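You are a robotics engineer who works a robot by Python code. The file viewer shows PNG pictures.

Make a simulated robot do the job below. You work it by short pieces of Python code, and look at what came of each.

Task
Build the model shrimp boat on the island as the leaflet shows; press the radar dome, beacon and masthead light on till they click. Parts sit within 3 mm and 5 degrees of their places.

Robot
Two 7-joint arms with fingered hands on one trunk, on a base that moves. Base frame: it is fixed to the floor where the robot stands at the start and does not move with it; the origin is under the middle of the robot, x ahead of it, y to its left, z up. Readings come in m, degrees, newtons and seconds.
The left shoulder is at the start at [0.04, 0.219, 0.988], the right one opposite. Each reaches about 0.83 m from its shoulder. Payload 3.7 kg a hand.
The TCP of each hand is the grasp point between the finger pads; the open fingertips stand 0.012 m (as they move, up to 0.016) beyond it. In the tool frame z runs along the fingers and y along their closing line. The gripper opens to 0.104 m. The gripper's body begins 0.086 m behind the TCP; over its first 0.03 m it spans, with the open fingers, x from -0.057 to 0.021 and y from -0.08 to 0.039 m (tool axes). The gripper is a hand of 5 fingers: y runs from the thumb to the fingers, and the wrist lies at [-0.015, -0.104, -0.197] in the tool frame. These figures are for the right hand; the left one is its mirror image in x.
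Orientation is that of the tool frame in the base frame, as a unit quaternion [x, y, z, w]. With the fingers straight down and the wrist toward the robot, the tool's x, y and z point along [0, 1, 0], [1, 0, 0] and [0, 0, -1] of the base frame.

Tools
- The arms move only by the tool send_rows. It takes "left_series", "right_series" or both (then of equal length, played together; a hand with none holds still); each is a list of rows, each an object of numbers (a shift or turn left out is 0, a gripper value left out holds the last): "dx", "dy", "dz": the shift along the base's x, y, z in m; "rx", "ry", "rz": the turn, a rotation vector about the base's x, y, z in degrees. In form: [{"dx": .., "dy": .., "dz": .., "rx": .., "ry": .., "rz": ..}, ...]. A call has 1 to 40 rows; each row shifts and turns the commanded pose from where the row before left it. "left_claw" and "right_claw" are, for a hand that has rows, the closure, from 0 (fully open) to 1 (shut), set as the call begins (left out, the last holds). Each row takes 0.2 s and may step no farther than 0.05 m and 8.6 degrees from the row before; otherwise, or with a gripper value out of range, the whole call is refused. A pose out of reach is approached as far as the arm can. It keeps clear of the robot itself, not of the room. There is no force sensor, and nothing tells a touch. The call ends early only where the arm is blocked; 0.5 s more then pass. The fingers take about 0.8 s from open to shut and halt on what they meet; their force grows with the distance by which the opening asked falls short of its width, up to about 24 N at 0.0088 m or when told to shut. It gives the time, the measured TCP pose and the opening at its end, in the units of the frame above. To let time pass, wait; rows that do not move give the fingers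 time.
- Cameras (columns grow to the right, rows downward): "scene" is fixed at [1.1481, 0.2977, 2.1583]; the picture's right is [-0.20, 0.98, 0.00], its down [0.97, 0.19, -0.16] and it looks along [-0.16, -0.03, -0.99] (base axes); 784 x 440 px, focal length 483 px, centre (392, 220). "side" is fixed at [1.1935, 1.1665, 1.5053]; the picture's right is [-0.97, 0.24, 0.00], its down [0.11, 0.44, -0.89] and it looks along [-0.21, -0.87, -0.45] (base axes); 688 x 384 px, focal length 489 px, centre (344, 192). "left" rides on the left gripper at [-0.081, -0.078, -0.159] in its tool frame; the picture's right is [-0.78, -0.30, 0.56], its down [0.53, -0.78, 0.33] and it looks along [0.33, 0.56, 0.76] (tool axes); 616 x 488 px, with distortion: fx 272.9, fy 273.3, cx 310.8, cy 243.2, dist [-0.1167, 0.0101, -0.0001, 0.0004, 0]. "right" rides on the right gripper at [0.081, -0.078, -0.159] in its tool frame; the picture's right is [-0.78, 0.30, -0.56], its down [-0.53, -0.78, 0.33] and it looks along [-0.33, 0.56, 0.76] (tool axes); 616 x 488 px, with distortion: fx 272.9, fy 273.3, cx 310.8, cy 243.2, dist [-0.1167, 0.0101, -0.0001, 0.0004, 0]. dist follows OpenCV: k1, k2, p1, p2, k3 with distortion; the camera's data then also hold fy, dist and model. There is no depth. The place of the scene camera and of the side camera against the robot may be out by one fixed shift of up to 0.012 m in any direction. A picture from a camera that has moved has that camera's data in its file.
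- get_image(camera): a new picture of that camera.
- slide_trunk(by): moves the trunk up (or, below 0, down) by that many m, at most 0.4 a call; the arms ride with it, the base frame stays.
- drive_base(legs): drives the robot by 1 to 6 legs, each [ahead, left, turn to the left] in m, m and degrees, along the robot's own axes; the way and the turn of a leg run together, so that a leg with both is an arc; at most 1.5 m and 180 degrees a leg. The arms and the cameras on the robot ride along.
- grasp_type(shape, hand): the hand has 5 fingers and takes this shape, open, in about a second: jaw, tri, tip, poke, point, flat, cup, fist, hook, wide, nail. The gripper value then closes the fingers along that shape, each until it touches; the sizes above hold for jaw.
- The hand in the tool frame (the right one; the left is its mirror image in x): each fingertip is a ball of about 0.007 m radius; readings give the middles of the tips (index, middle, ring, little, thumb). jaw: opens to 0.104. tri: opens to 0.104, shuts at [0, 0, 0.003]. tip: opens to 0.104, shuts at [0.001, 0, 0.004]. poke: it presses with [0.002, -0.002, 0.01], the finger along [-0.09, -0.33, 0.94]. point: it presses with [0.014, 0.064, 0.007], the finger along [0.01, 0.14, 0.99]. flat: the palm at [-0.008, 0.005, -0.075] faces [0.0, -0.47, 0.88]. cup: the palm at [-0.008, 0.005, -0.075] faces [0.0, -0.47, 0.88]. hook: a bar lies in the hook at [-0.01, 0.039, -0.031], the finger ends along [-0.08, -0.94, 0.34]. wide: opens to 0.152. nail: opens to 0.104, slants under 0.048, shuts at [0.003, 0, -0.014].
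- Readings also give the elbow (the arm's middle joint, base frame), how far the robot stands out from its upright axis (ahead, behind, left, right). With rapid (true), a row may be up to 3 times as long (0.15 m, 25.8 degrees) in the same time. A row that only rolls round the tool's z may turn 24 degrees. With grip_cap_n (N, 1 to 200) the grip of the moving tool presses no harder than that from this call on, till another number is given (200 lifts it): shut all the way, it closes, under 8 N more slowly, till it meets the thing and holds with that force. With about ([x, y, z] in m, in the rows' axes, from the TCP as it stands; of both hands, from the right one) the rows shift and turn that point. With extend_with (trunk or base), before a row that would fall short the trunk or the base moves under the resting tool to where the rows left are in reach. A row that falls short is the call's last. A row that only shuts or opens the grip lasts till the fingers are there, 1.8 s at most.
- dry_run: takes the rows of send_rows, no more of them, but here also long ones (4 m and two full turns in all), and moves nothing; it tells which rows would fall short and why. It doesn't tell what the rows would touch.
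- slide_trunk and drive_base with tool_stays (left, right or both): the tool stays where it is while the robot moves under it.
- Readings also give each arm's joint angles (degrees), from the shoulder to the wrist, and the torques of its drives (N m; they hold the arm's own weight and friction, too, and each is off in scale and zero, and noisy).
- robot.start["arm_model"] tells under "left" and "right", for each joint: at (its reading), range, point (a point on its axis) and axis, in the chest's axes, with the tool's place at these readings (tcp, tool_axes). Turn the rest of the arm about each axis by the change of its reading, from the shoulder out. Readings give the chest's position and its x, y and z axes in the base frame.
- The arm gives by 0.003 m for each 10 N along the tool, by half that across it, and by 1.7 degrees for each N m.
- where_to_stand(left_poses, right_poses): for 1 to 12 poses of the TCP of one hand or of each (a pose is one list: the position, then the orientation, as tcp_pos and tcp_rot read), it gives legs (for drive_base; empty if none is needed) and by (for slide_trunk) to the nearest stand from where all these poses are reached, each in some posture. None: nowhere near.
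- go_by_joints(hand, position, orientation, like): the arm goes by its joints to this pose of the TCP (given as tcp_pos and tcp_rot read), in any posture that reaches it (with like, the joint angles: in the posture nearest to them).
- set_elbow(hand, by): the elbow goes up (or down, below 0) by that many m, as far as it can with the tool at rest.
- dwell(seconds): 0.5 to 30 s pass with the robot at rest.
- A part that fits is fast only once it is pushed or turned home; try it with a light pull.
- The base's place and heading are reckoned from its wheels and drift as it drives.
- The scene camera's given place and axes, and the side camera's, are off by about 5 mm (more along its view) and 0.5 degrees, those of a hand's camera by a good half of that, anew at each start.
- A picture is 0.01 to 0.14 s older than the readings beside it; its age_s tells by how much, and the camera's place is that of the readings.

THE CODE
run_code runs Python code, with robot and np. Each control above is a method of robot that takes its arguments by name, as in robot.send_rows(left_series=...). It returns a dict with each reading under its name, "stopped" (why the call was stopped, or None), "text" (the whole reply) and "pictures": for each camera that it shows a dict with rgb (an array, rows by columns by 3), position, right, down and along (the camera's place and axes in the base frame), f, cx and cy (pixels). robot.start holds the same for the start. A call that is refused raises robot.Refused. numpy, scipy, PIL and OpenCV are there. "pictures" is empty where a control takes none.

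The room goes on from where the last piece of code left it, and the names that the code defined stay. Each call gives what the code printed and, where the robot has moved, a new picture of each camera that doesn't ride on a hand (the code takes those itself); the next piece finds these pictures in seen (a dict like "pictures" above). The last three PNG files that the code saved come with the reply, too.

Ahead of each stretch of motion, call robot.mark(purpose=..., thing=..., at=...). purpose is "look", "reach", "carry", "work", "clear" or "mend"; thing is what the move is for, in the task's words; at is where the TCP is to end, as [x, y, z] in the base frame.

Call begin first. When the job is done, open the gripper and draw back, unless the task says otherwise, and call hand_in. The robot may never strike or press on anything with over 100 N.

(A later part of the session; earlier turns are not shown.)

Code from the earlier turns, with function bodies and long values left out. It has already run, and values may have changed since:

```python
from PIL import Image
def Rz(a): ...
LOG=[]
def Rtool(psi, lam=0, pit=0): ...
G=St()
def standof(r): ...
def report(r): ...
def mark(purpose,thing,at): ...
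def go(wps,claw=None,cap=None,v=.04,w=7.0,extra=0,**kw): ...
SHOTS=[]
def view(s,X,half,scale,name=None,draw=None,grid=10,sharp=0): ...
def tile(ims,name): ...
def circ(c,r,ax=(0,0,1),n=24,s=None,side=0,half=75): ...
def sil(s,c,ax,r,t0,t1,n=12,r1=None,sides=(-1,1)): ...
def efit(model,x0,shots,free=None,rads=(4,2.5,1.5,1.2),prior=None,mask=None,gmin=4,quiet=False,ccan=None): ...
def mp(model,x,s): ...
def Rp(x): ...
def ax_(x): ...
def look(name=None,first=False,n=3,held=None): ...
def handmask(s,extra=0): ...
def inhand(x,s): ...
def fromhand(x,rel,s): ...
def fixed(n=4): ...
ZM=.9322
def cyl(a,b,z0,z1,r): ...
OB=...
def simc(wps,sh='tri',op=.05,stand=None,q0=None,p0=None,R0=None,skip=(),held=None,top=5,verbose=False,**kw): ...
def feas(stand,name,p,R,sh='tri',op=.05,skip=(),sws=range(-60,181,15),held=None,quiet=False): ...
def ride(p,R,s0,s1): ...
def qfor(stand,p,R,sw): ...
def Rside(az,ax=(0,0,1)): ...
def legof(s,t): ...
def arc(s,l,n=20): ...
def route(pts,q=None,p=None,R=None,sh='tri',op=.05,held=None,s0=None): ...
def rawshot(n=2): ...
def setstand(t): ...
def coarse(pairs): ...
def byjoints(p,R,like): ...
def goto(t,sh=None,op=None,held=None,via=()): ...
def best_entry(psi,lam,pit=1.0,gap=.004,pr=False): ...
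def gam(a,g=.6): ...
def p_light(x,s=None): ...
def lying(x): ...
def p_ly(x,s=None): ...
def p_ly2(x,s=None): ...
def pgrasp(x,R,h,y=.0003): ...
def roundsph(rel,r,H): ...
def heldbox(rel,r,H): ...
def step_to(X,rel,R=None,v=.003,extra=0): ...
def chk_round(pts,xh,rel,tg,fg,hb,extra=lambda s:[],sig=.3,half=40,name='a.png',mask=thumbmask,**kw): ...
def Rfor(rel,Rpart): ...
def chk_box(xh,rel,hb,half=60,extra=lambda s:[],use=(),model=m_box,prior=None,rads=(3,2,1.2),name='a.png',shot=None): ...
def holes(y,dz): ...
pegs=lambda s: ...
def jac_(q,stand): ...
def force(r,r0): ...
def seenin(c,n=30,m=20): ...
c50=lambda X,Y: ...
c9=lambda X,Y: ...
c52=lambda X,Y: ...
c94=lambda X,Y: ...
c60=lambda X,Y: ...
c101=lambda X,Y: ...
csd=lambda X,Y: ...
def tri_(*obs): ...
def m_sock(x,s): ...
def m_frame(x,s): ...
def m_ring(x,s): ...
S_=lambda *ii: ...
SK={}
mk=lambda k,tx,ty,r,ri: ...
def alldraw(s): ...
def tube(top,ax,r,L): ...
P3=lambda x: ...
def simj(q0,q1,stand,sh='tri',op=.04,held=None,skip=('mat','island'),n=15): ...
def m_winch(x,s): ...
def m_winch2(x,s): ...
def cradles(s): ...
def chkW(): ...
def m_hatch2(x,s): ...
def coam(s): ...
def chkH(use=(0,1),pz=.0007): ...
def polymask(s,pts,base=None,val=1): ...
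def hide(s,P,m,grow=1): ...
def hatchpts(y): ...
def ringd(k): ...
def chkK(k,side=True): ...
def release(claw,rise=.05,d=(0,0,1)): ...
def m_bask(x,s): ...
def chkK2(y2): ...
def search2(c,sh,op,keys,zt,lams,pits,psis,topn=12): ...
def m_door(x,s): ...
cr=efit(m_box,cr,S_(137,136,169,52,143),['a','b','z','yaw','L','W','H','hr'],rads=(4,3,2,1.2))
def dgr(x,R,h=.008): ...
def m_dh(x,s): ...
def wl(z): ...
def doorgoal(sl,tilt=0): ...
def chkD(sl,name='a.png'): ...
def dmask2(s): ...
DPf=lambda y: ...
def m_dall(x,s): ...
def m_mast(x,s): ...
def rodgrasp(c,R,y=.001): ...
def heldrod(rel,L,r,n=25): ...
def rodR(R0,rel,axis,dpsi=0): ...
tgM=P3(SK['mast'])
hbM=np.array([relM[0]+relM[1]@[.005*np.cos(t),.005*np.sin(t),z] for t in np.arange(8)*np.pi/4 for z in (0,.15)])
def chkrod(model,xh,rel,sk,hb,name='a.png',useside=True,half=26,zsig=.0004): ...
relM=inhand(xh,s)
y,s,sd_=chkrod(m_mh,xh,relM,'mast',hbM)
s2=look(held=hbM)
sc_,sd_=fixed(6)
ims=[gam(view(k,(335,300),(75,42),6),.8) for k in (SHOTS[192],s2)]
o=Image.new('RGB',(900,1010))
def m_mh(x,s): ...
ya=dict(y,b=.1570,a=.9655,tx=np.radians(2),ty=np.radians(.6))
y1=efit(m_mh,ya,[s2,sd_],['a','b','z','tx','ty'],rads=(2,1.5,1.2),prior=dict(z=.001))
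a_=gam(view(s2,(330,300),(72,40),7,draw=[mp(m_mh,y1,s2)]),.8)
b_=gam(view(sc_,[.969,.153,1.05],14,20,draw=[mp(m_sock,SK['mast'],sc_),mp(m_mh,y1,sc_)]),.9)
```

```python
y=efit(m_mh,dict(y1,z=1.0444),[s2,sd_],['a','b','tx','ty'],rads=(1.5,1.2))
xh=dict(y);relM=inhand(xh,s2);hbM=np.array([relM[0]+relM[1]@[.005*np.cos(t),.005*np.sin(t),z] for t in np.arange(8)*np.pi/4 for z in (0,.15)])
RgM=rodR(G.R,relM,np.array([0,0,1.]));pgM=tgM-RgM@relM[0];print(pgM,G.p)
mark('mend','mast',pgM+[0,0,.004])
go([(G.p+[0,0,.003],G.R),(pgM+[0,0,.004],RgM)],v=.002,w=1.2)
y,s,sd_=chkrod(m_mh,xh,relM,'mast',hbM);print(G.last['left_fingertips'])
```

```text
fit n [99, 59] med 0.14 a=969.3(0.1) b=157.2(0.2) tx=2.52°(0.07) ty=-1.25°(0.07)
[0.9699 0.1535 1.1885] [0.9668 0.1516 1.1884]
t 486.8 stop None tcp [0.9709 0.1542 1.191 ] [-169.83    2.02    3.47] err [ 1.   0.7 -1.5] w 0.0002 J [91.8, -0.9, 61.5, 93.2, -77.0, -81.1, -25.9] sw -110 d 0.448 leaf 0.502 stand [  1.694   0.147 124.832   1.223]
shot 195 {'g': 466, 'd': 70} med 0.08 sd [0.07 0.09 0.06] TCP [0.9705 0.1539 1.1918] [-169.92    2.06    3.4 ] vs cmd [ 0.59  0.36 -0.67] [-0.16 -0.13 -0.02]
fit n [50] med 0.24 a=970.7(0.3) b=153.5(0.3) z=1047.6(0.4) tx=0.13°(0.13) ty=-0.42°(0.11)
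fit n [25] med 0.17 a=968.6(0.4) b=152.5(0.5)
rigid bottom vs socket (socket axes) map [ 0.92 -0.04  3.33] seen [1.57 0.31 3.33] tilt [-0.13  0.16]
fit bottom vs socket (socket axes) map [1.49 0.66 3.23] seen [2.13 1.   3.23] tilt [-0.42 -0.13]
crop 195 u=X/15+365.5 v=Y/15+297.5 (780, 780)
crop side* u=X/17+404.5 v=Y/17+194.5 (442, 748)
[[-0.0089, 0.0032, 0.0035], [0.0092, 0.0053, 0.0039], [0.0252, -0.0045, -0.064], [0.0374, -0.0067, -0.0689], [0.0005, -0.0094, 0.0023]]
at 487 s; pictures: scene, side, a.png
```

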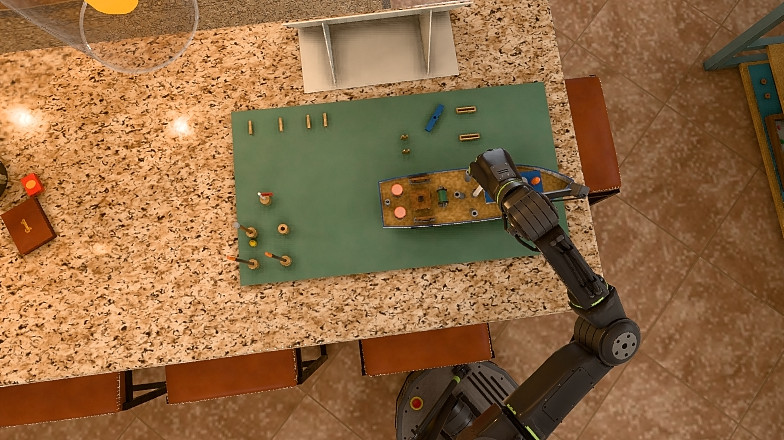

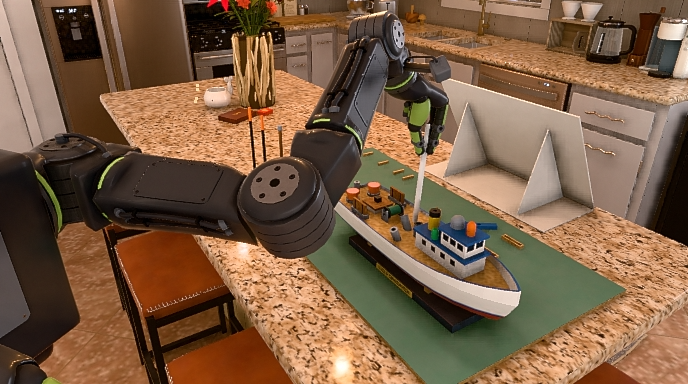

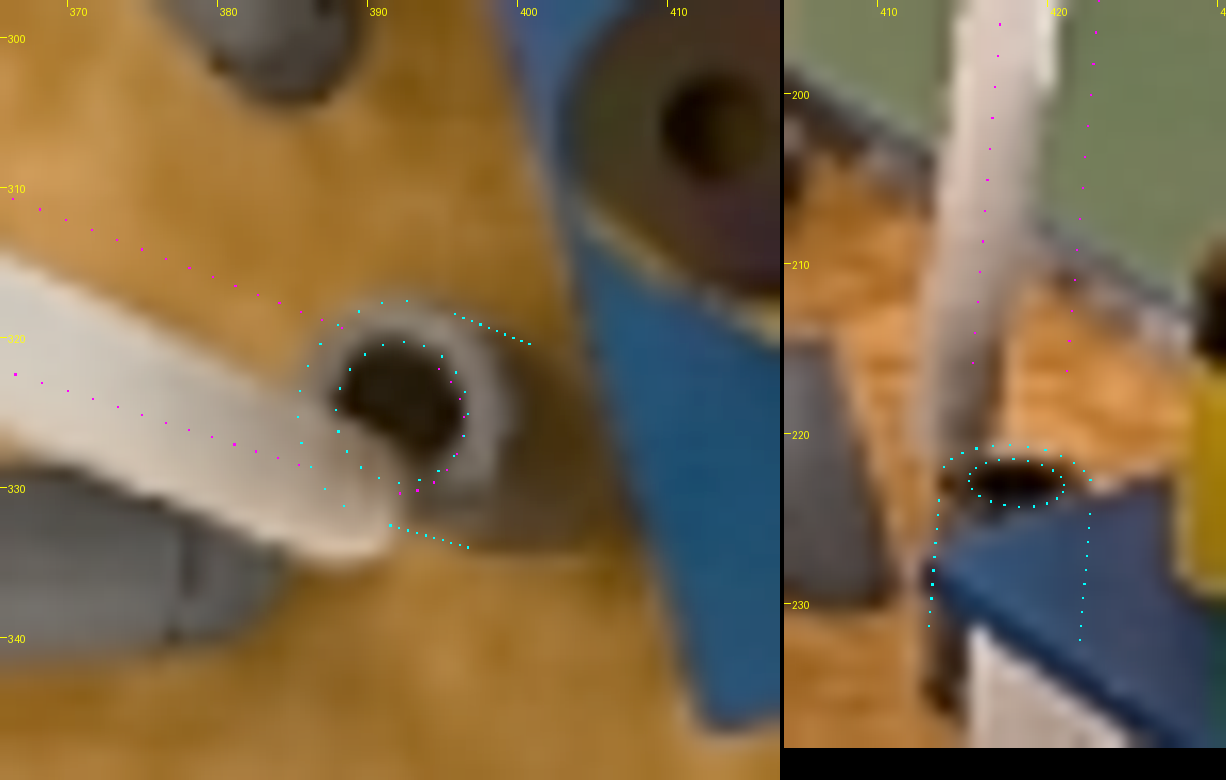

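```python
ya=dict(y,a=.977,b=.148,tx=np.radians(-2),ty=np.radians(-2.8))
y1=efit(m_mh,ya,[s,sd_],['a','b','z','tx','ty'],rads=(3,2,1.5,1.2),prior=dict(z=.001))
ims=[gam(view(k,(335,300),(75,42),5,draw=d),.8) for k,d in ((SHOTS[192],None),(SHOTS[194],None),(s,[mp(m_mh,y1,s)]))]
o=Image.new('RGB',(750,1265))
for i,im in enumerate(ims): o.paste(im,(0,422*i))
o.save('a.png');print(inhand(y1,s)[0])
```

```text
fit n [98, 58] med 0.13 a=974.3(0.2) b=147.6(0.3) z=1047.5(0.8) tx=-2.28°(0.17) ty=-1.97°(0.13)
crop 192 u=X/5+259.5 v=Y/5+257.5 (750, 420)
crop 194 u=X/5+259.5 v=Y/5+257.5 (750, 420)
crop 195 u=X/5+259.5 v=Y/5+257.5 (750, 420)
[ 0.0017 -0.0112  0.1441]
at 487 s; pictures: a.png
```

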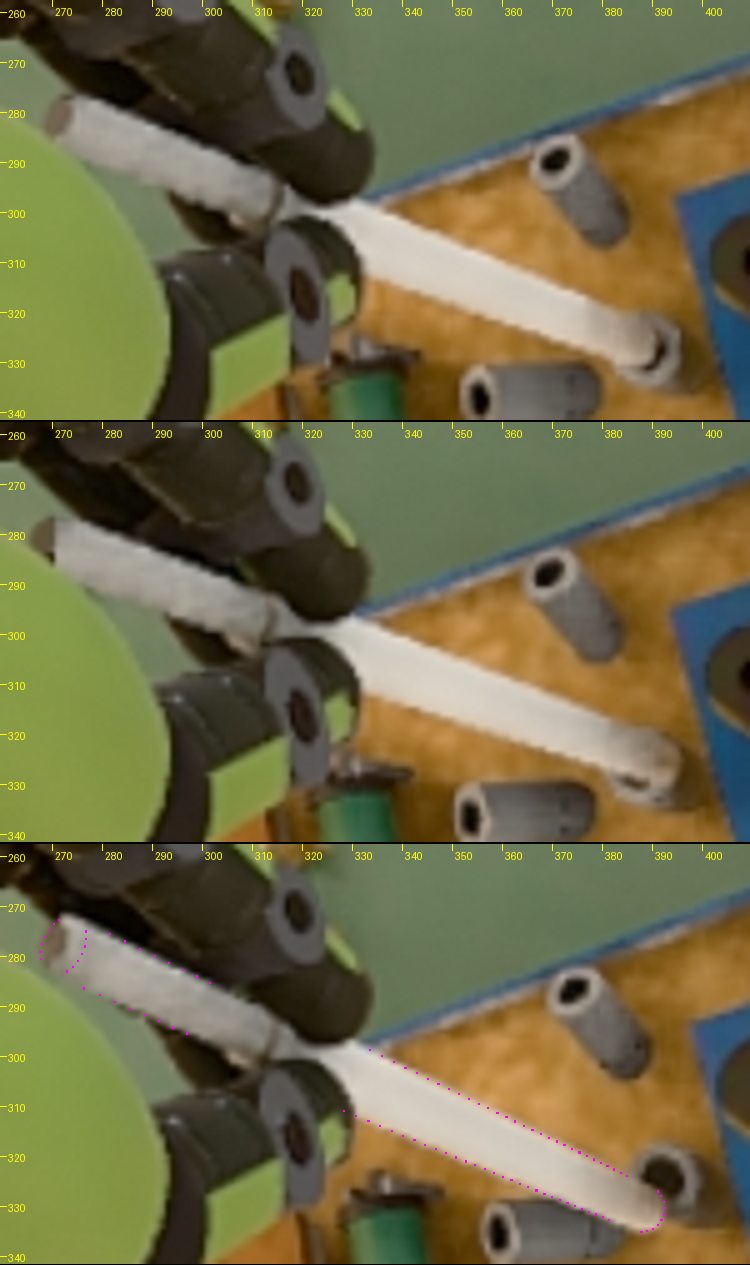

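```python
xh=dict(y1);relM=inhand(xh,s);out=[]
for i in range(3):
    G.last=robot.dwell(seconds=.7);print(G.last['left_fingertips'],G.last['left_gripper_width'])
    k=look(held=hbM);yy=efit(m_mh,fromhand(xh,relM,k),[k],['a','b','z','tx','ty'],rads=(4,3,2,1.5,1.2),prior=dict(z=.0005));print(inhand(yy,k)[0]);out.append((k,yy))
ims=[gam(view(k,(335,300),(75,42),5,draw=[mp(m_mh,yy,k)]),.8) for k,yy in out]
o=Image.new('RGB',(750,1265))
for i,im in enumerate(ims): o.paste(im,(0,422*i))
o.save('a.png')
```

```text
[[-0.0089, 0.0032, 0.0035], [0.0092, 0.0053, 0.0039], [0.0252, -0.0045, -0.064], [0.0374, -0.0067, -0.0689], [0.0005, -0.0094, 0.0023]] 0.0003
shot 196 {'g': 466, 'd': 76} med 0.07 sd [0.07 0.09 0.05] TCP [0.9703 0.1541 1.1917] [-169.93    2.02    3.38] vs cmd [-0.17  0.2  -0.19] [ 0.04 -0.01 -0.02]
fit n [97] med 0.14 a=974.3(0.2) b=148.2(0.2) z=1047.3(0.5) tx=-2.04°(0.12) ty=-2.10°(0.09)
[ 0.0014 -0.0114  0.1441]
[[-0.0089, 0.0032, 0.0035], [0.0092, 0.0053, 0.0039], [0.0252, -0.0045, -0.064], [0.0374, -0.0067, -0.0689], [0.0005, -0.0094, 0.0023]] 0.0003
shot 197 {'g': 468, 'd': 76} med 0.07 sd [0.07 0.09 0.05] TCP [0.9703 0.154  1.1917] [-169.92    2.01    3.38] vs cmd [-0.01 -0.09  0.03] [0.   0.   0.01]
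fit n [97] med 0.13 a=974.3(0.2) b=148.1(0.2) z=1047.3(0.5) tx=-2.04°(0.11) ty=-2.11°(0.09)
[ 0.0015 -0.0114  0.1441]
[[-0.0089, 0.0032, 0.0035], [0.0092, 0.0053, 0.0039], [0.0252, -0.0045, -0.064], [0.0374, -0.0067, -0.0689], [0.0005, -0.0094, 0.0023]] 0.0003
shot 198 {'g': 468, 'd': 76} med 0.06 sd [0.07 0.09 0.05] TCP [0.9703 0.154  1.1917] [-169.93    2.02    3.38] vs cmd [-0.01  0.02 -0.01] [-0.   -0.01 -0.  ]
fit n [97] med 0.14 a=974.3(0.2) b=148.1(0.2) z=1047.3(0.5) tx=-2.03°(0.11) ty=-2.11°(0.09)
[ 0.0015 -0.0114  0.1441]
crop 196 u=X/5+259.5 v=Y/5+257.5 (750, 420)
crop 197 u=X/5+259.5 v=Y/5+257.5 (750, 420)
crop 198 u=X/5+259.5 v=Y/5+257.5 (750, 420)
at 489 s; pictures: scene, side, a.png
```

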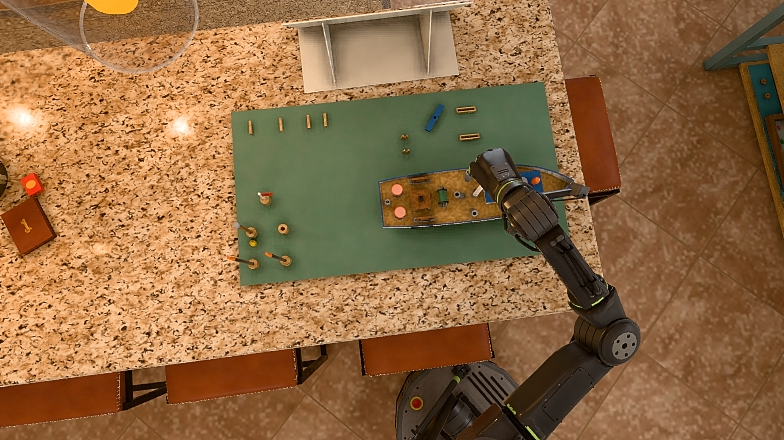

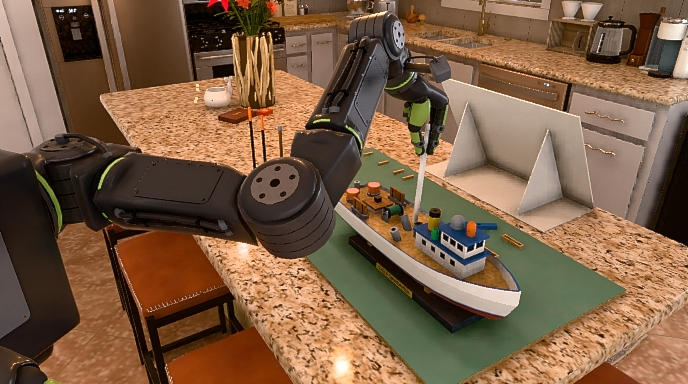

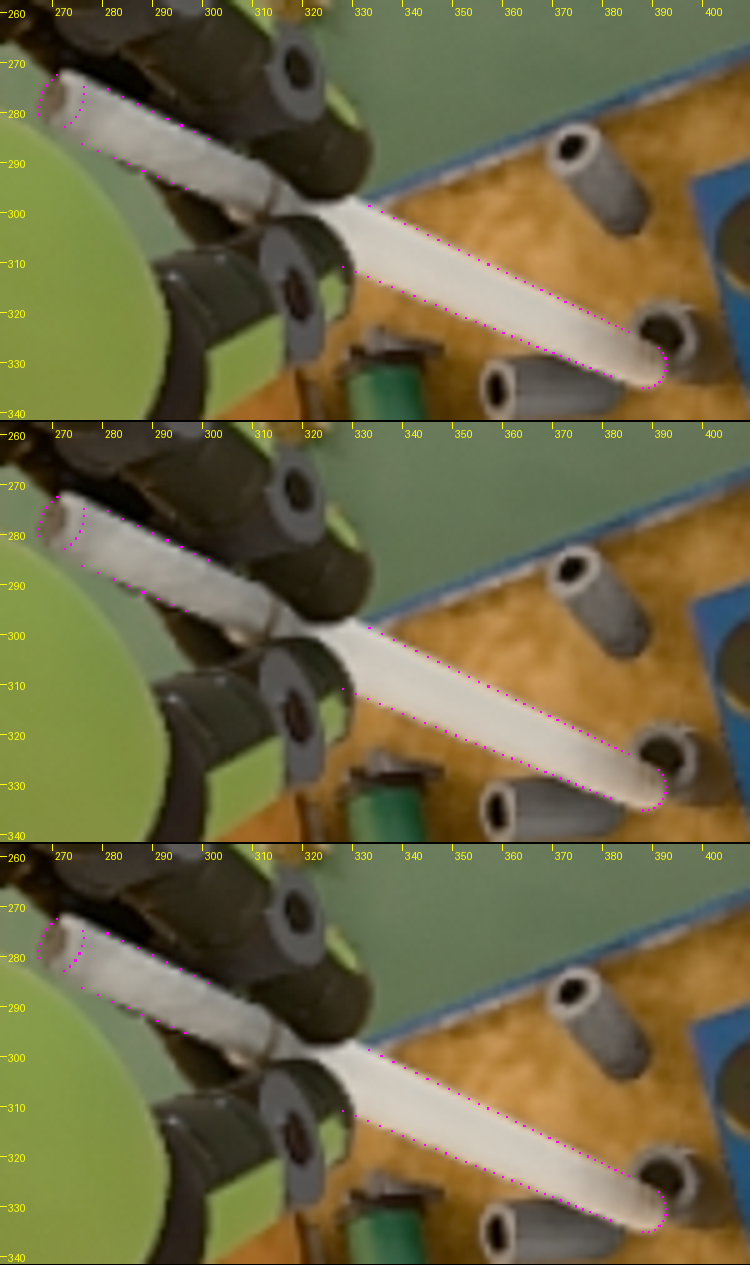

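```python
k,yy=out[-1];xh=dict(yy);relM=inhand(xh,k);hbM=np.array([relM[0]+relM[1]@[.005*np.cos(t),.005*np.sin(t),z] for t in np.arange(8)*np.pi/4 for z in (0,.15)])
RP_=np.array([P3(yy)+Rp(yy)@[.005*np.cos(t),.005*np.sin(t),z] for t in np.arange(8)*np.pi/4 for z in (0,.15)])
f=efit(m_sock,SK['mast'],[k],['a','b','ri'],rads=(1.5,1.2),mask={k['id']:hide(k,RP_,handmask(k))})
tgM=np.array([f['a'],f['b'],1.0444])
RgM=rodR(G.R,relM,np.array([0,0,1.]));pgM=tgM-RgM@relM[0];print(pgM,G.p)
go([(pgM+[0,0,.0038],RgM)],v=.002,w=.8)
y,s,sd_=chkrod(m_mh,xh,relM,'mast',hbM);print(G.last['left_fingertips'])
```

```text
fit n [32] med 0.08 a=969.0(0.1) b=152.5(0.1) ri=5.3(0.1)
[0.9702 0.1533 1.1889] [0.9703 0.154  1.1917]
t 490.1 stop None tcp [0.97   0.1537 1.1932] [-170.08   -0.33    5.33] err [-0.3  0.4  0.5] w 0.0003 J [92.0, -1.4, 62.2, 95.6, -74.2, -80.1, -27.2] sw -109 d 0.440 leaf 0.507 stand [  1.694   0.147 124.817   1.223]
shot 199 {'g': 410, 'd': 74} med 0.08 sd [0.08 0.1  0.06] TCP [0.9693 0.1533 1.1934] [-170.11   -0.4     5.34] vs cmd [-0.98  0.07  0.72] [-0.    0.24 -0.36]
fit n [97] med 0.14 a=967.6(0.2) b=152.6(0.2) z=1049.0(0.4) tx=-0.06°(0.10) ty=0.22°(0.08)
fit n [29] med 0.19 a=968.9(0.2) b=151.9(0.2)
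rigid bottom vs socket (socket axes) map [-1.84 -0.28  4.51] seen [-1.53  0.6   4.51] tilt [0.24 0.  ]
fit bottom vs socket (socket axes) map [-1.62 -0.18  4.58] seen [-1.32  0.7   4.58] tilt [0.22 0.06]
crop 199 u=X/15+363.5 v=Y/15+305.5 (780, 780)
crop side* u=X/17+404.5 v=Y/17+194.5 (442, 748)
[[-0.0089, 0.0032, 0.0035], [0.0092, 0.0053, 0.0039], [0.0252, -0.0045, -0.064], [0.0374, -0.0067, -0.0689], [0.0005, -0.0094, 0.0023]]
at 490 s; pictures: scene, side, a.png
```

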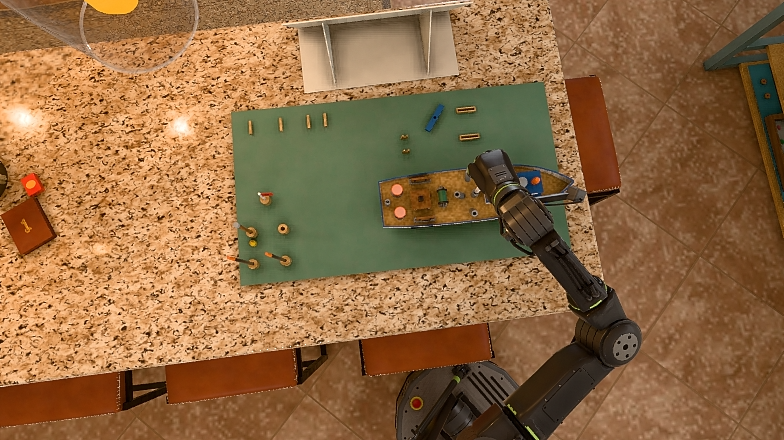

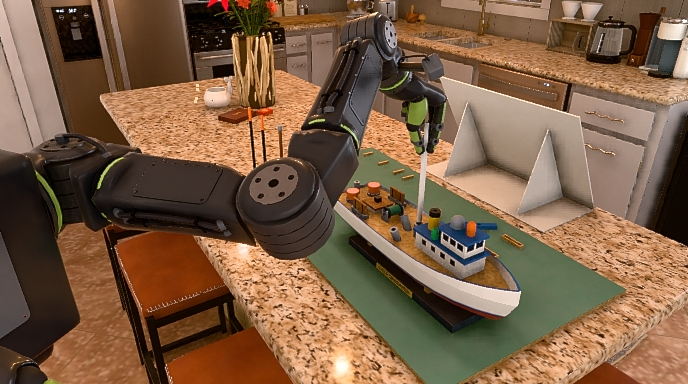

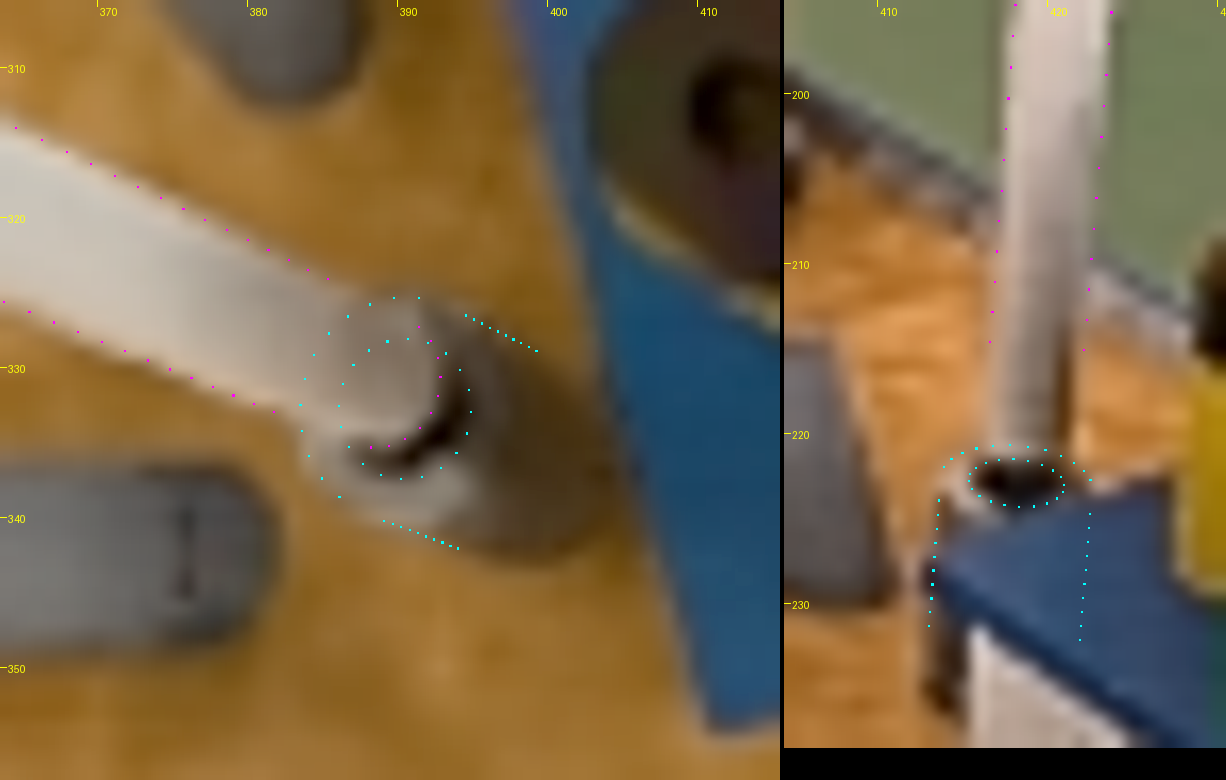

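```python
SK['mast'].update(a=.9690,b=.1524,ri=.0053)
mark('carry','mast',pgM+[0,0,-.027])
go([(G.p+[.0011,-.0001,-.003],G.R)],v=.0011)
y,s,sd_=chkrod(m_mh,xh,relM,'mast',hbM);print(G.last['left_fingertips'])
```

```text
t 491.4 stop None tcp [0.9704 0.1538 1.1897] [-169.93   -0.27    5.43] err [-0.   0.6 -0.7] w 0.0003 J [89.5, -0.8, 60.3, 96.4, -72.1, -82.1, -26.8] sw -112 d 0.437 leaf 0.508 stand [  1.694   0.147 124.812   1.224]
shot 200 {'g': 325, 'd': 60} med 0.07 sd [0.08 0.11 0.07] TCP [0.9706 0.1536 1.1898] [-170.04   -0.35    5.32] vs cmd [ 0.2   0.41 -0.68] [-0.04 -0.03  0.07]
fit n [98] med 0.14 a=968.9(0.2) b=153.0(0.2) z=1045.2(0.4) tx=0.09°(0.10) ty=0.10°(0.10)
fit n [23] med 0.15 a=969.0(0.5) b=151.9(0.6)
rigid bottom vs socket (socket axes) map [-0.26  0.34  0.83] seen [-0.21  0.86  0.83] tilt [0.21 0.05]
fit bottom vs socket (socket axes) map [-0.08  0.61  0.8 ] seen [-0.03  1.13  0.8 ] tilt [ 0.1  -0.09]
crop 200 u=X/15+361.5 v=Y/15+303.5 (780, 780)
crop side* u=X/17+404.5 v=Y/17+194.5 (442, 748)
[[-0.0089, 0.0032, 0.0035], [0.0092, 0.0053, 0.0039], [0.0252, -0.0045, -0.064], [0.0374, -0.0067, -0.0689], [0.0005, -0.0094, 0.0023]]
at 491 s; pictures: scene, side, a.png
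```

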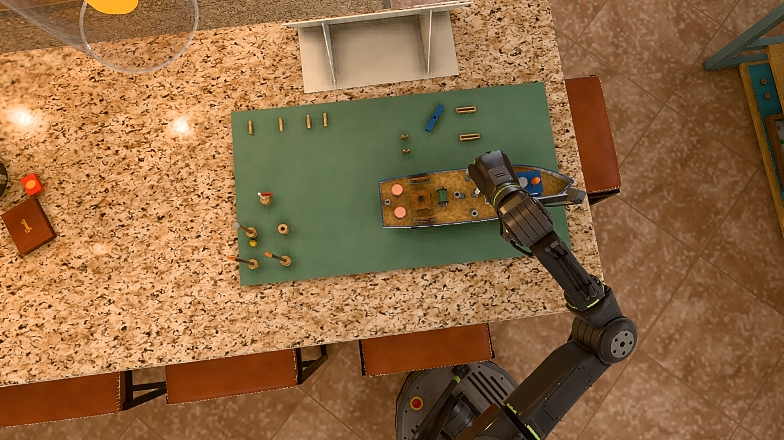

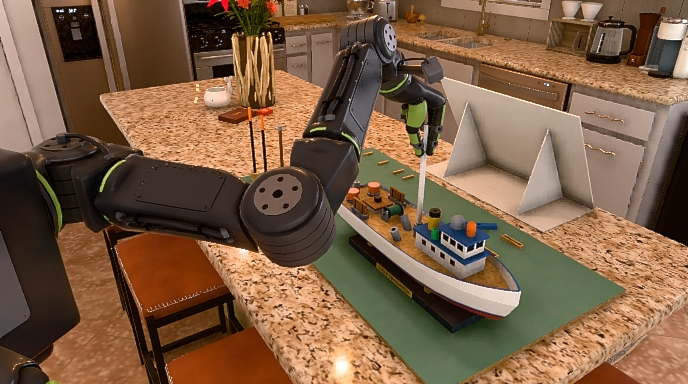

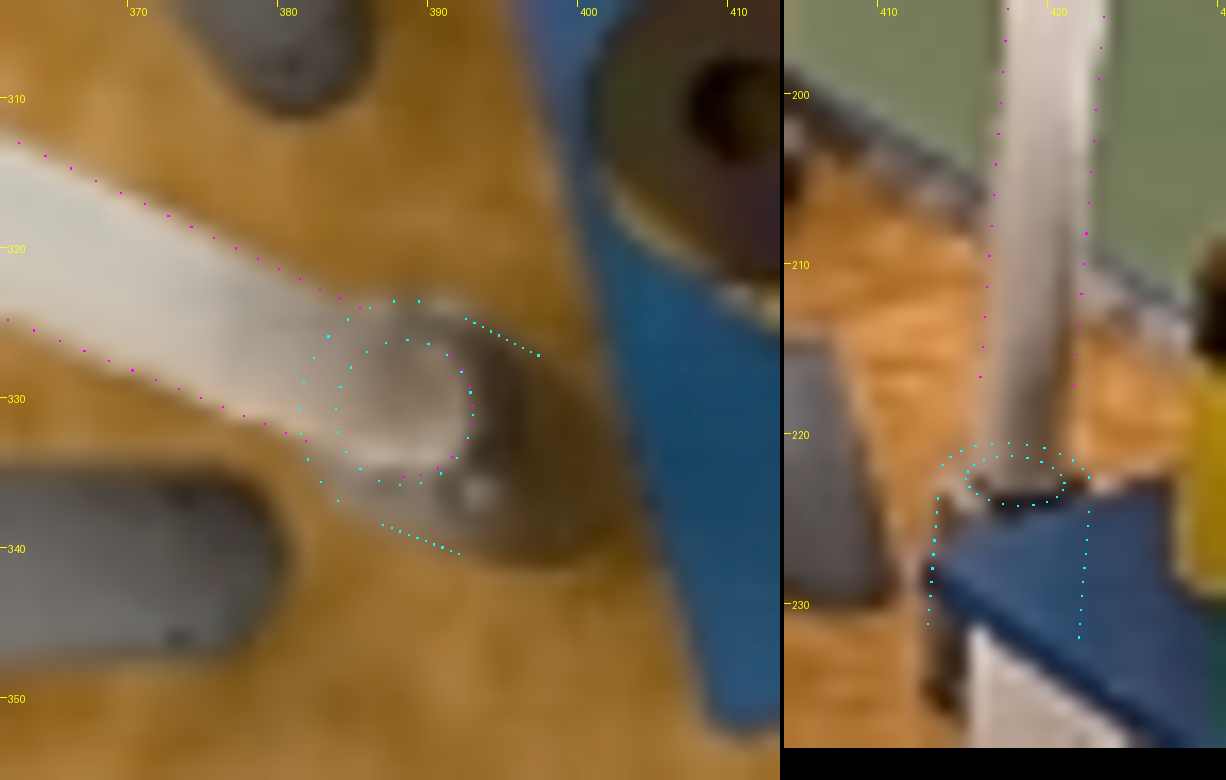

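```python
def rowsW(steps,claw=None,cap=None):
    M=Rz(G.yaw).as_matrix();rows=[dict(zip(('dx','dy','dz'),map(float,M@np.array(d,float)))) for d in steps];kw={}
    if claw is not None: kw['left_claw']=float(claw)
    if cap is not None: kw['grip_cap_n']=cap
    r=robot.send_rows(left_series=rows,**kw);LOG.append(r);G.last=r;G.p=G.p+np.sum(steps,0);report(r);return r
rowsW([(0,-.0005,0),(0,0,-.0007),(0,0,-.001),(0,0,-.0013),(0,0,-.0015)])
y,s,sd_=chkrod(m_mh,xh,relM,'mast',hbM);print(G.last['left_fingertips'])
```

```text
t 492.8 stop None tcp [0.9718 0.1534 1.185 ] [-169.99   -0.43    5.4 ] err [ 1.2  0.3 -0.3] w 0.0003 J [89.0, -0.9, 60.7, 96.9, -71.6, -81.9, -27.0] sw -112 d 0.435 leaf 0.506 stand [  1.694   0.147 124.807   1.224]
shot 201 {'g': 331, 'd': 56} med 0.08 sd [0.08 0.11 0.07] TCP [0.9711 0.1531 1.1853] [-170.08   -0.37    5.35] vs cmd [ 0.51 -0.01  0.03] [ 0.01  0.03 -0.04]
fit n [95] med 0.14 a=968.1(0.2) b=151.4(0.3) z=1040.7(0.4) tx=-0.29°(0.13) ty=0.58°(0.10)
fit n [23] med 0.24 a=968.7(0.4) b=152.4(0.5)
rigid bottom vs socket (socket axes) map [ 0.17 -0.14 -3.64] seen [ 0.43 -0.12 -3.64] tilt [0.25 0.03]
fit bottom vs socket (socket axes) map [-0.89 -1.01 -3.71] seen [-0.63 -0.98 -3.71] tilt [0.58 0.29]
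crop 201 u=X/15+360.5 v=Y/15+302.5 (780, 780)
crop side* u=X/17+404.5 v=Y/17+194.5 (442, 748)
[[-0.0089, 0.0032, 0.0035], [0.0092, 0.0053, 0.0039], [0.0252, -0.0045, -0.064], [0.0374, -0.0067, -0.0689], [0.0005, -0.0094, 0.0023]]
at 493 s; pictures: scene, side, a.png
```

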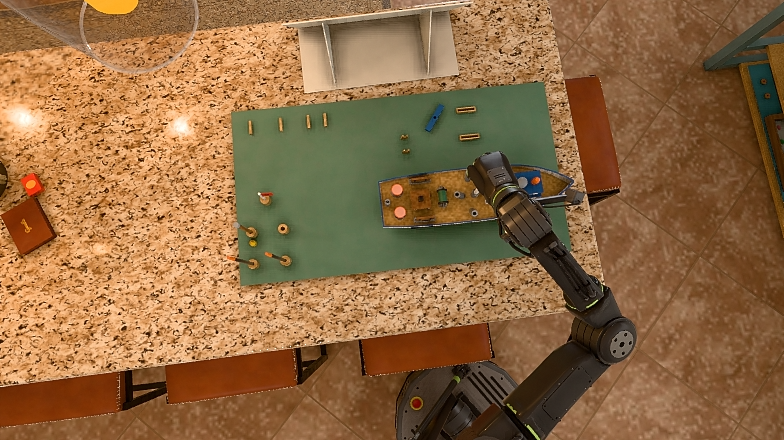

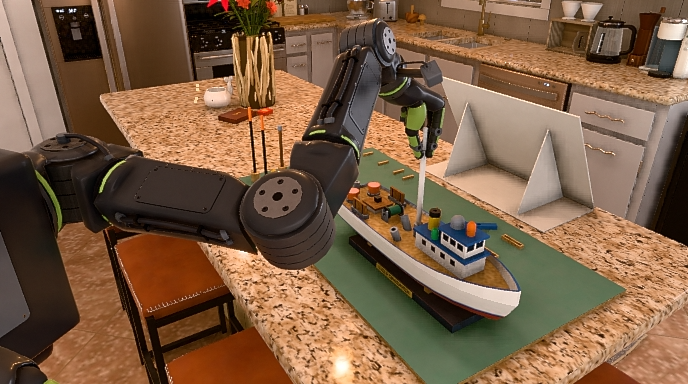

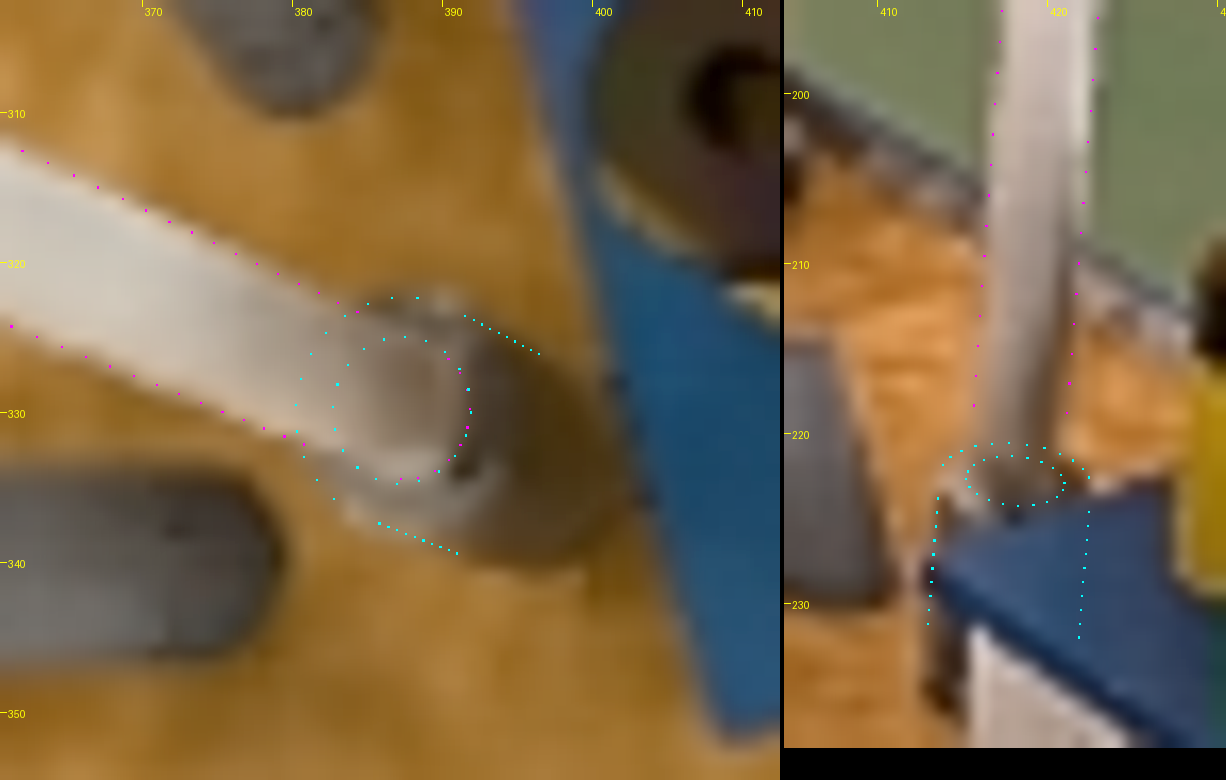

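```python
r0=G.last
rowsW([(-.0005,-.0002,-.003),(-.0002,-.0001,-.005),(0,0,-.005),(0,0,-.005),(0,0,-.003),(0,0,-.0015),(0,0,-.001)])
s=look(held=hbM);sd_=fixed(5)[1];y0=fromhand(xh,relM,s);y0['yaw']=0
def m_mtop(x,s):
    ax=ax_(x);c=P3(x)
    if 'dist' in s: return sil(s,c,ax,x['r'],.04,.122,30)+sil(s,c,ax,x['r2'],x['Ls']+.012,x['L']-.006,8)+[circ(c+ax*x['L'],x['r2'],ax,14,s,-1,45)]
    return sil(s,c,ax,x['r'],.04,.12,30)
y=efit(m_mtop,y0,[s,sd_],['a','b','z','tx','ty'],rads=(2,1.5,1.2),prior=dict(a=.0005,b=.0005));print(P3(y0),force(G.last,r0),G.last['left_fingertips'])
gam(view(s,(335,300),(75,42),7,draw=[mp(m_mtop,y0,s)]),.8).save('a.png')
```

```text
t 494.5 stop None tcp [0.97   0.1528 1.1643] [-169.99   -0.4     5.65] err [-0.4 -0.   2.5] w 0.0005 J [86.5, -1.5, 62.4, 98.5, -69.3, -80.3, -27.3] sw -112 d 0.429 leaf 0.498 stand [  1.694   0.147 124.805   1.224]
shot 202 {'g': 312, 'd': 57} med 0.08 sd [0.08 0.11 0.06] TCP [0.97   0.1528 1.1645] [-170.03   -0.43    5.58] vs cmd [-0.38 -0.07  2.73] [0.02 0.24 0.04]
fit n [82, 60] med 0.11 a=967.9(0.4) b=152.0(0.5) z=1016.7(1.6) tx=0.41°(0.49) ty=-0.30°(0.40)
[0.9675 0.1519 1.02  ] (array([-2.5, -0.4, -5.9]), np.float64(-5.5)) [[-0.0089, 0.0032, 0.0035], [0.009, 0.0037, 0.0044], [0.0252, -0.0045, -0.064], [0.0374, -0.0067, -0.0689], [0.0006, -0.0088, 0.0024]]
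crop 202 u=X/7+259.5 v=Y/7+257.5 (1050, 588)
at 495 s; pictures: scene, side, a.png
```

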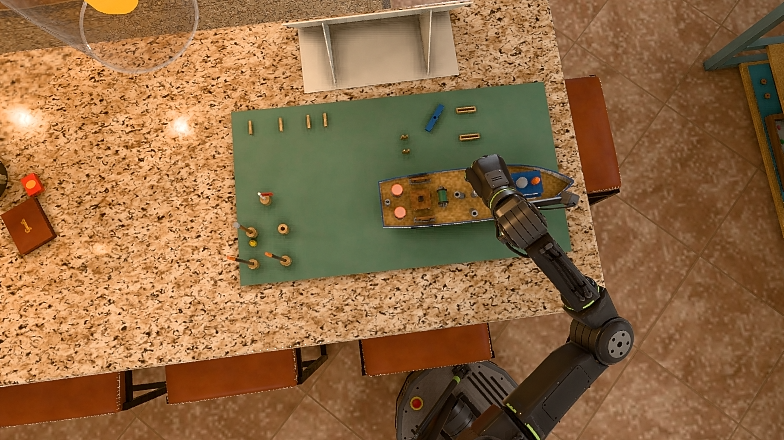

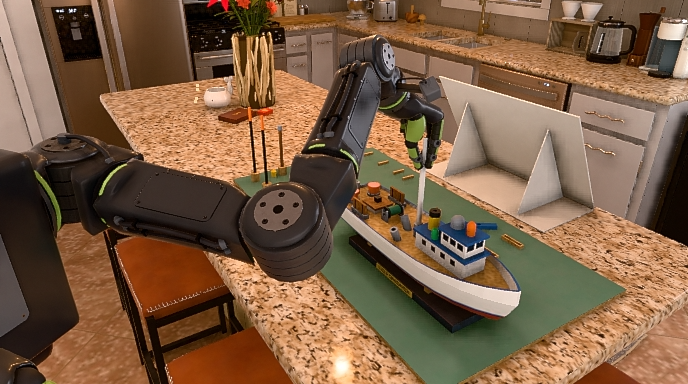

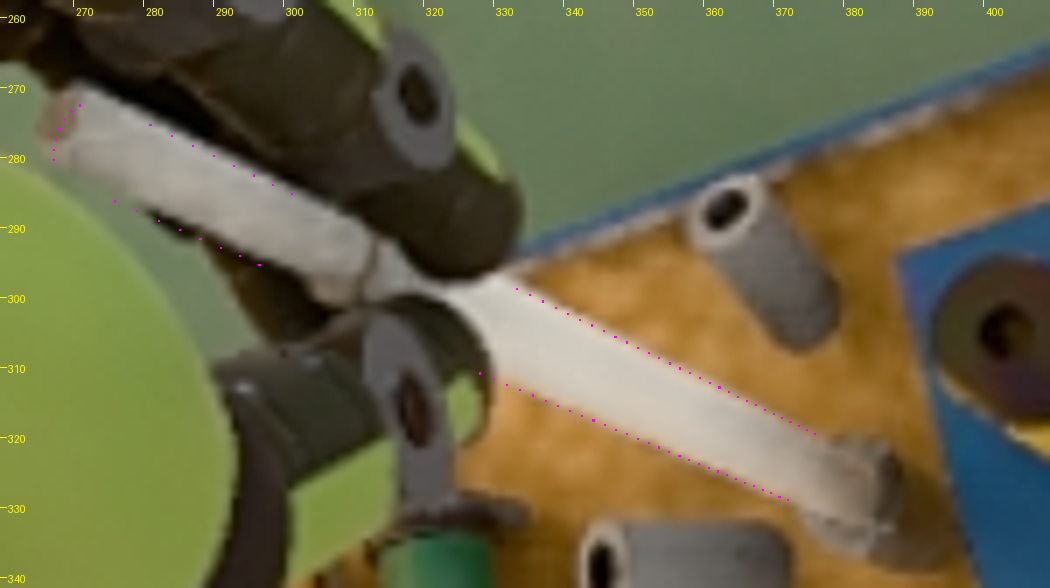

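```python
OB['mast']=cyl(.969,.1524,1.02,1.211,.005)
C2=(1.498,.492,138.2,1.221);print(cr,OB['cross'])
pc_=np.array([.7369,.0946,ZM+.0065+.004])
for stt in [C2,(1.498,.492,148,1.221),(1.48,.53,150,1.221),(1.498,.492,138.2,1.15)]:
  print(stt)
  for psi,lam,pit in [(234,0,1.3),(234,15,1.3),(234,-15,1.3),(144,0,1.3)]:
    feas(stt,' %d/%d'%(psi,lam),pc_,Rtool(psi,lam,pit),'tri',.03,skip=('cross','mat','island'),sws=range(-120,31,10))
```

```text
{'a': 0.7368842724320839, 'b': 0.09460552185022272, 'z': 0.9413242167527183, 'yaw': 2.5166885666104593, 'tx': 0, 'ty': 0, 'L': 0.07989058206619709, 'W': 0.013901433541013175, 'H': 0.008484733954973683, 'h1': 0, 'hr': 0.003943949545639003, 'bot': 1} ('box', array([0.7369, 0.0946, 0.9367]), array([[-0.8111, -0.585 ,  0.    ],
       [ 0.585 , -0.8111,  0.    ],
       [ 0.    ,  0.    ,  1.    ]]), array([0.04  , 0.007 , 0.0045]))
(1.498, 0.492, 138.2, 1.221)
 234/0 d 0.548 sw [-90] [10] best -60 31 beacon 49 [  97.   36.  116.   60. -118.  -29.   10.] | hand h_door1/thumb 36 h_door2/thumb 44 wholder/little 45
 234/15 d 0.578 sw [-100] [-60] best -70 27 beacon 39 [  89.   37.  112.   45. -137.  -43.   28.] | hand h_door1/thumb 33 h_door2/thumb 45 wholder/little 60
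 234/-15 d 0.524 sw [-80] [-20] best -60 31 dome 36 [ 99.  37. 116.  70. -77. -30. -23.] | hand wholder/little 31 h_door1/thumb 37 h_door2/thumb 43
 144/0 OUT d=0.615
(1.498, 0.492, 148, 1.221)
 234/0 d 0.564 sw [-80] [-40] best -60 28 beacon 40 [  95.   26.  119.   53. -128.  -32.   22.] | hand h_door1/thumb 36 h_door2/thumb 44 wholder/little 45
 234/15 d 0.597 sw [-80] [-60] best -70 21 beacon 21 [  87.   29.  113.   33. -143.  -50.   37.] | hand h_door1/thumb 33 h_door2/thumb 45 wholder/little 60
 234/-15 d 0.537 sw [-70] [-30] best -60 29 mast 28 [ 96.  26. 118.  65. -86. -28. -10.] | hand wholder/little 31 h_door1/thumb 37 h_door2/thumb 43
 144/0 OUT d=0.622
(1.48, 0.53, 150, 1.221)
 234/0 d 0.562 sw [-90] [-40] best -60 29 beacon 42 [  95.   27.  118.   54. -123.  -31.   15.] | hand h_door1/thumb 36 h_door2/thumb 44 wholder/little 45
 234/15 d 0.593 sw [-90] [-60] best -70 24 beacon 27 [  87.   29.  113.   36. -140.  -47.   32.] | hand h_door1/thumb 33 h_door2/thumb 45 wholder/little 60
 234/-15 d 0.538 sw [-80] [-30] best -60 29 dome 31 [ 97.  27. 118.  64. -83. -29. -16.] | hand wholder/little 31 h_door1/thumb 37 h_door2/thumb 43
 144/0 OUT d=0.629
(1.498, 0.492, 138.2, 1.15)
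 234/0 d 0.542 sw [-80] [0] best -50 30 beacon 41 [ 112.   36.  114.   63. -134.  -31.   14.] | hand h_door1/thumb 36 h_door2/thumb 44 wholder/little 45
 234/15 d 0.572 sw [-90] [30] best -60 16 beacon 31 [ 102.   36.  111.   49. -148.  -45.   27.] | hand h_door1/thumb 33 h_door2/thumb 45 wholder/little 60
 234/-15 d 0.516 sw [-70] [-20] best -50 36 dome 31 [114.  36. 111.  73. -94. -28. -17.] | hand wholder/little 31 h_door1/thumb 37 h_door2/thumb 43
 144/0 d 0.609 sw [] [] best 30 -9 mast -18 [ -59.  102.   -0.   18. -173.  -67.  -76.] | hand h_door1/index 27 wholder/thumb 49 os2/cam 69
at 495 s; pictures: none, as the robot has not moved
```

```python
st=standof(G.last)
p1=G.p+[0,0,.075]
q,_,_=simc([(p1,G.R)],op=.027,skip=('mat','island'),v=.02)
route([(1.70,.37,131),C2[:3]],q=q,p=p1,R=G.R,op=.027)
pe,Re=ride(p1,G.R,st,C2);print(pe)
Rc0=Rtool(234.2,0,1.3);ux=Rc0[:,0];print(ux)
pgc=np.array([.7369,.0946,ZM+.0065])+ux*.017-Rc0@[0,0,.0038]
wp=[(np.array([.78,.27,1.15]),Rtool(220,0,3)),(pgc+[0,.03,.09],Rc0),(pgc+[0,0,.025],Rc0)]
simc(wp,op=.027,stand=C2,q0=q,p0=pe,R0=Re,skip=('mat','island'),verbose=True);
```

```text
rows 5 margin [ 75.  22.  85.  47.  88.  30. 145.] dmax 0.457 end q [ 95.   1.  57.  91. -76. -85. -25.] sw -112 | mast/thumb@0 8.7 funnel/thumb@0 73.6 dome/thumb@0 94.2 green/thumb@0 98.7 whroof/thumb@0 100.3
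[ 0.172 -0.142  6.198] base centre to st1 0.264 | arm ('mast', 'thumb') 21 hand ends [0.98 0.3  1.24]
[0.229 0.058 7.2  ] base centre to isl 0.240 | arm ('mast', 'little') 114 hand ends [0.79 0.33 1.24]
[0.7926 0.33   1.2363]
[ 0.8111 -0.585  -0.    ]
0 [0.791 0.321 1.22 ] [ 93.   2.  58.  91. -76. -84. -23.] -113
1 [0.786 0.3   1.188] [ 89.   3.  60.  91. -76. -81. -18.] -113
2 [0.782 0.278 1.159] [ 86.   6.  62.  90. -77. -79. -12.] -114
3 [0.776 0.252 1.133] [ 84.   9.  65.  88. -76. -77. -10.] -114
4 [0.769 0.221 1.112] [ 83.  13.  67.  86. -75. -74.  -8.] -113
5 [0.762 0.188 1.091] [ 81.  17.  70.  82. -74. -72.  -6.] -113
6 [0.755 0.156 1.071] [ 80.  22.  72.  77. -73. -70.  -3.] -113
7 [0.751 0.128 1.048] [ 78.  26.  75.  72. -72. -67.  -0.] -113
8 [0.751 0.107 1.02 ] [ 75.  29.  78.  69. -71. -65.   2.] -114
9 [0.751 0.091 0.986] [ 71.  31.  82.  67. -69. -61.   2.] -114
10 [0.751 0.085 0.967] [ 69.  31.  84.  65. -68. -59.   2.] -114
rows 11 margin [ 77.  25.  63.  53.  87.  31. 149.] dmax 0.536 end q [ 69.  31.  84.  65. -68. -59.   2.] sw -114 | beacon/fore@10 -7.4 p1/fore@10 5.8 dome/fore@10 6.4 whroof/fore@10 6.8 wh/fore@10 14.4
at 495 s; pictures: none, as the robot has not moved
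```

```python
for sw in (-70,-60):
  for h in (.05,.08):
    qh=qfor(C2,pgc+[0,0,h],Rc0,sw);print(sw,h,np.round(qh))
    simj(q,qh,C2,op=.027)
    simc([(pgc,Rc0)],op=.027,stand=C2,q0=qh,p0=pgc+[0,0,h],R0=Rc0,skip=('mat','island'),v=.02)
```

```text
-70 0.05 [  98.   33.  104.   66. -104.  -37.   -0.]
path [[0.79, 0.33, 1.24], [0.78, 0.26, 1.18], [0.77, 0.19, 1.13], [0.76, 0.14, 1.07], [0.76, 0.1, 1.02]] zmin 0.993 | cross/thumb@1.0 43 wholder/middle@1.0 57 mast/fore@1.0 65 h_door2/thumb@1.0 69
rows 4 margin [ 73.  56.  37.  62.  60.  78. 172.] dmax 0.539 end q [  92.   34.  110.   64. -102.  -33.    0.] sw -70 | cross/thumb@3 6.0 wholder/ring@3 33.9 beacon/fore@3 36.4 dome/fore@3 39.3 h_door2/thumb@3 44.0
-70 0.08 [ 102.   32.  101.   67. -106.  -40.   -0.]
path [[0.79, 0.33, 1.24], [0.78, 0.26, 1.19], [0.77, 0.19, 1.14], [0.76, 0.14, 1.1], [0.76, 0.1, 1.05]] zmin 1.023 | mast/fore@1.0 68 cross/thumb@1.0 72 wholder/middle@1.0 77 h_door2/thumb@1.0 91
rows 6 margin [ 69.  55.  36.  62.  58.  76. 172.] dmax 0.539 end q [  93.   34.  111.   64. -103.  -33.    0.] sw -70 | cross/thumb@5 6.0 wholder/ring@5 33.9 beacon/fore@5 36.9 dome/fore@5 39.6 h_door2/thumb@5 44.0
-60 0.05 [ 104.   34.  110.   66. -115.  -32.    3.]
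path [[0.79, 0.33, 1.24], [0.78, 0.25, 1.18], [0.78, 0.18, 1.13], [0.77, 0.13, 1.07], [0.76, 0.1, 1.02]] zmin 0.993 | cross/thumb@1.0 43 wholder/middle@1.0 57 mast/fore@1.0 62 h_door2/thumb@1.0 69
rows 4 margin [ 67.  58.  31.  62.  49.  84. 168.] dmax 0.539 end q [  98.   36.  116.   64. -113.  -28.    4.] sw -60 | cross/thumb@3 6.0 wholder/ring@3 33.9 h_door2/thumb@3 44.0 dome/fore@3 47.2 beacon/fore@3 47.8
-60 0.08 [ 108.   33.  106.   67. -117.  -35.    3.]
path [[0.79, 0.33, 1.24], [0.78, 0.25, 1.19], [0.78, 0.18, 1.14], [0.77, 0.13, 1.09], [0.76, 0.1, 1.05]] zmin 1.023 | mast/fore@1.0 66 cross/thumb@1.0 72 wholder/middle@1.0 77 h_door2/thumb@1.0 91
rows 6 margin [ 63.  57.  31.  62.  47.  81. 168.] dmax 0.539 end q [  99.   36.  116.   64. -114.  -28.    4.] sw -59 | cross/thumb@5 6.0 wholder/ring@5 33.9 h_door2/thumb@5 44.0 dome/fore@5 47.6 beacon/fore@5 48.4
at 495 s; pictures: none, as the robot has not moved
```

```python
mark('clear','mast',G.p+[0,0,.085])
release(.74,.085)
s=look();sc_,sd_=fixed(5);sMast=[s,sd_]
xm0=dict(xh,a=.969,b=.1524,z=1.022,tx=0.,ty=0.,t0=.035)
xMs=efit(m_mast,xm0,[s,sd_],['z','tx','ty'],rads=(2,1.5,1.2),mask={s['id']:handmask(s)})
a_=gam(view(s,[.969,.1524,1.14],(60,40),7,draw=[mp(m_mast,xMs,s)]),.8)
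b_=gam(view(sd_,[.969,.1524,1.13],(20,50),6,draw=[mp(m_mast,xMs,sd_)]),1)
tile([a_,b_],'a.png')
```

```text
t 497.1 stop None tcp [0.9701 0.1535 1.2475] [-170.     -0.37    5.49] err [ 0.1  0.8 -2. ] w 0.0275 J [95.9, 2.1, 55.4, 89.6, -76.5, -86.4, -24.6] sw -113 d 0.461 leaf 0.529 stand [  1.694   0.147 124.802   1.224]
shot 203 {'g': 454, 'd': 64} med 0.08 sd [0.1  0.11 0.07] TCP [0.9694 0.1525 1.2482] [-170.02   -0.41    5.29] vs cmd [-0.58 -0.22 -1.32] [ 0.02 -0.29  0.02]
fit n [88, 79] med 0.12 z=1024.2(0.4) tx=-0.37°(0.08) ty=-0.01°(0.07)
crop 203 u=X/7+315.5 v=Y/7+284.5 (840, 560)
crop side* u=X/6+400.5 v=Y/6+130.5 (240, 600)
at 497 s; pictures: scene, side, a.png
```

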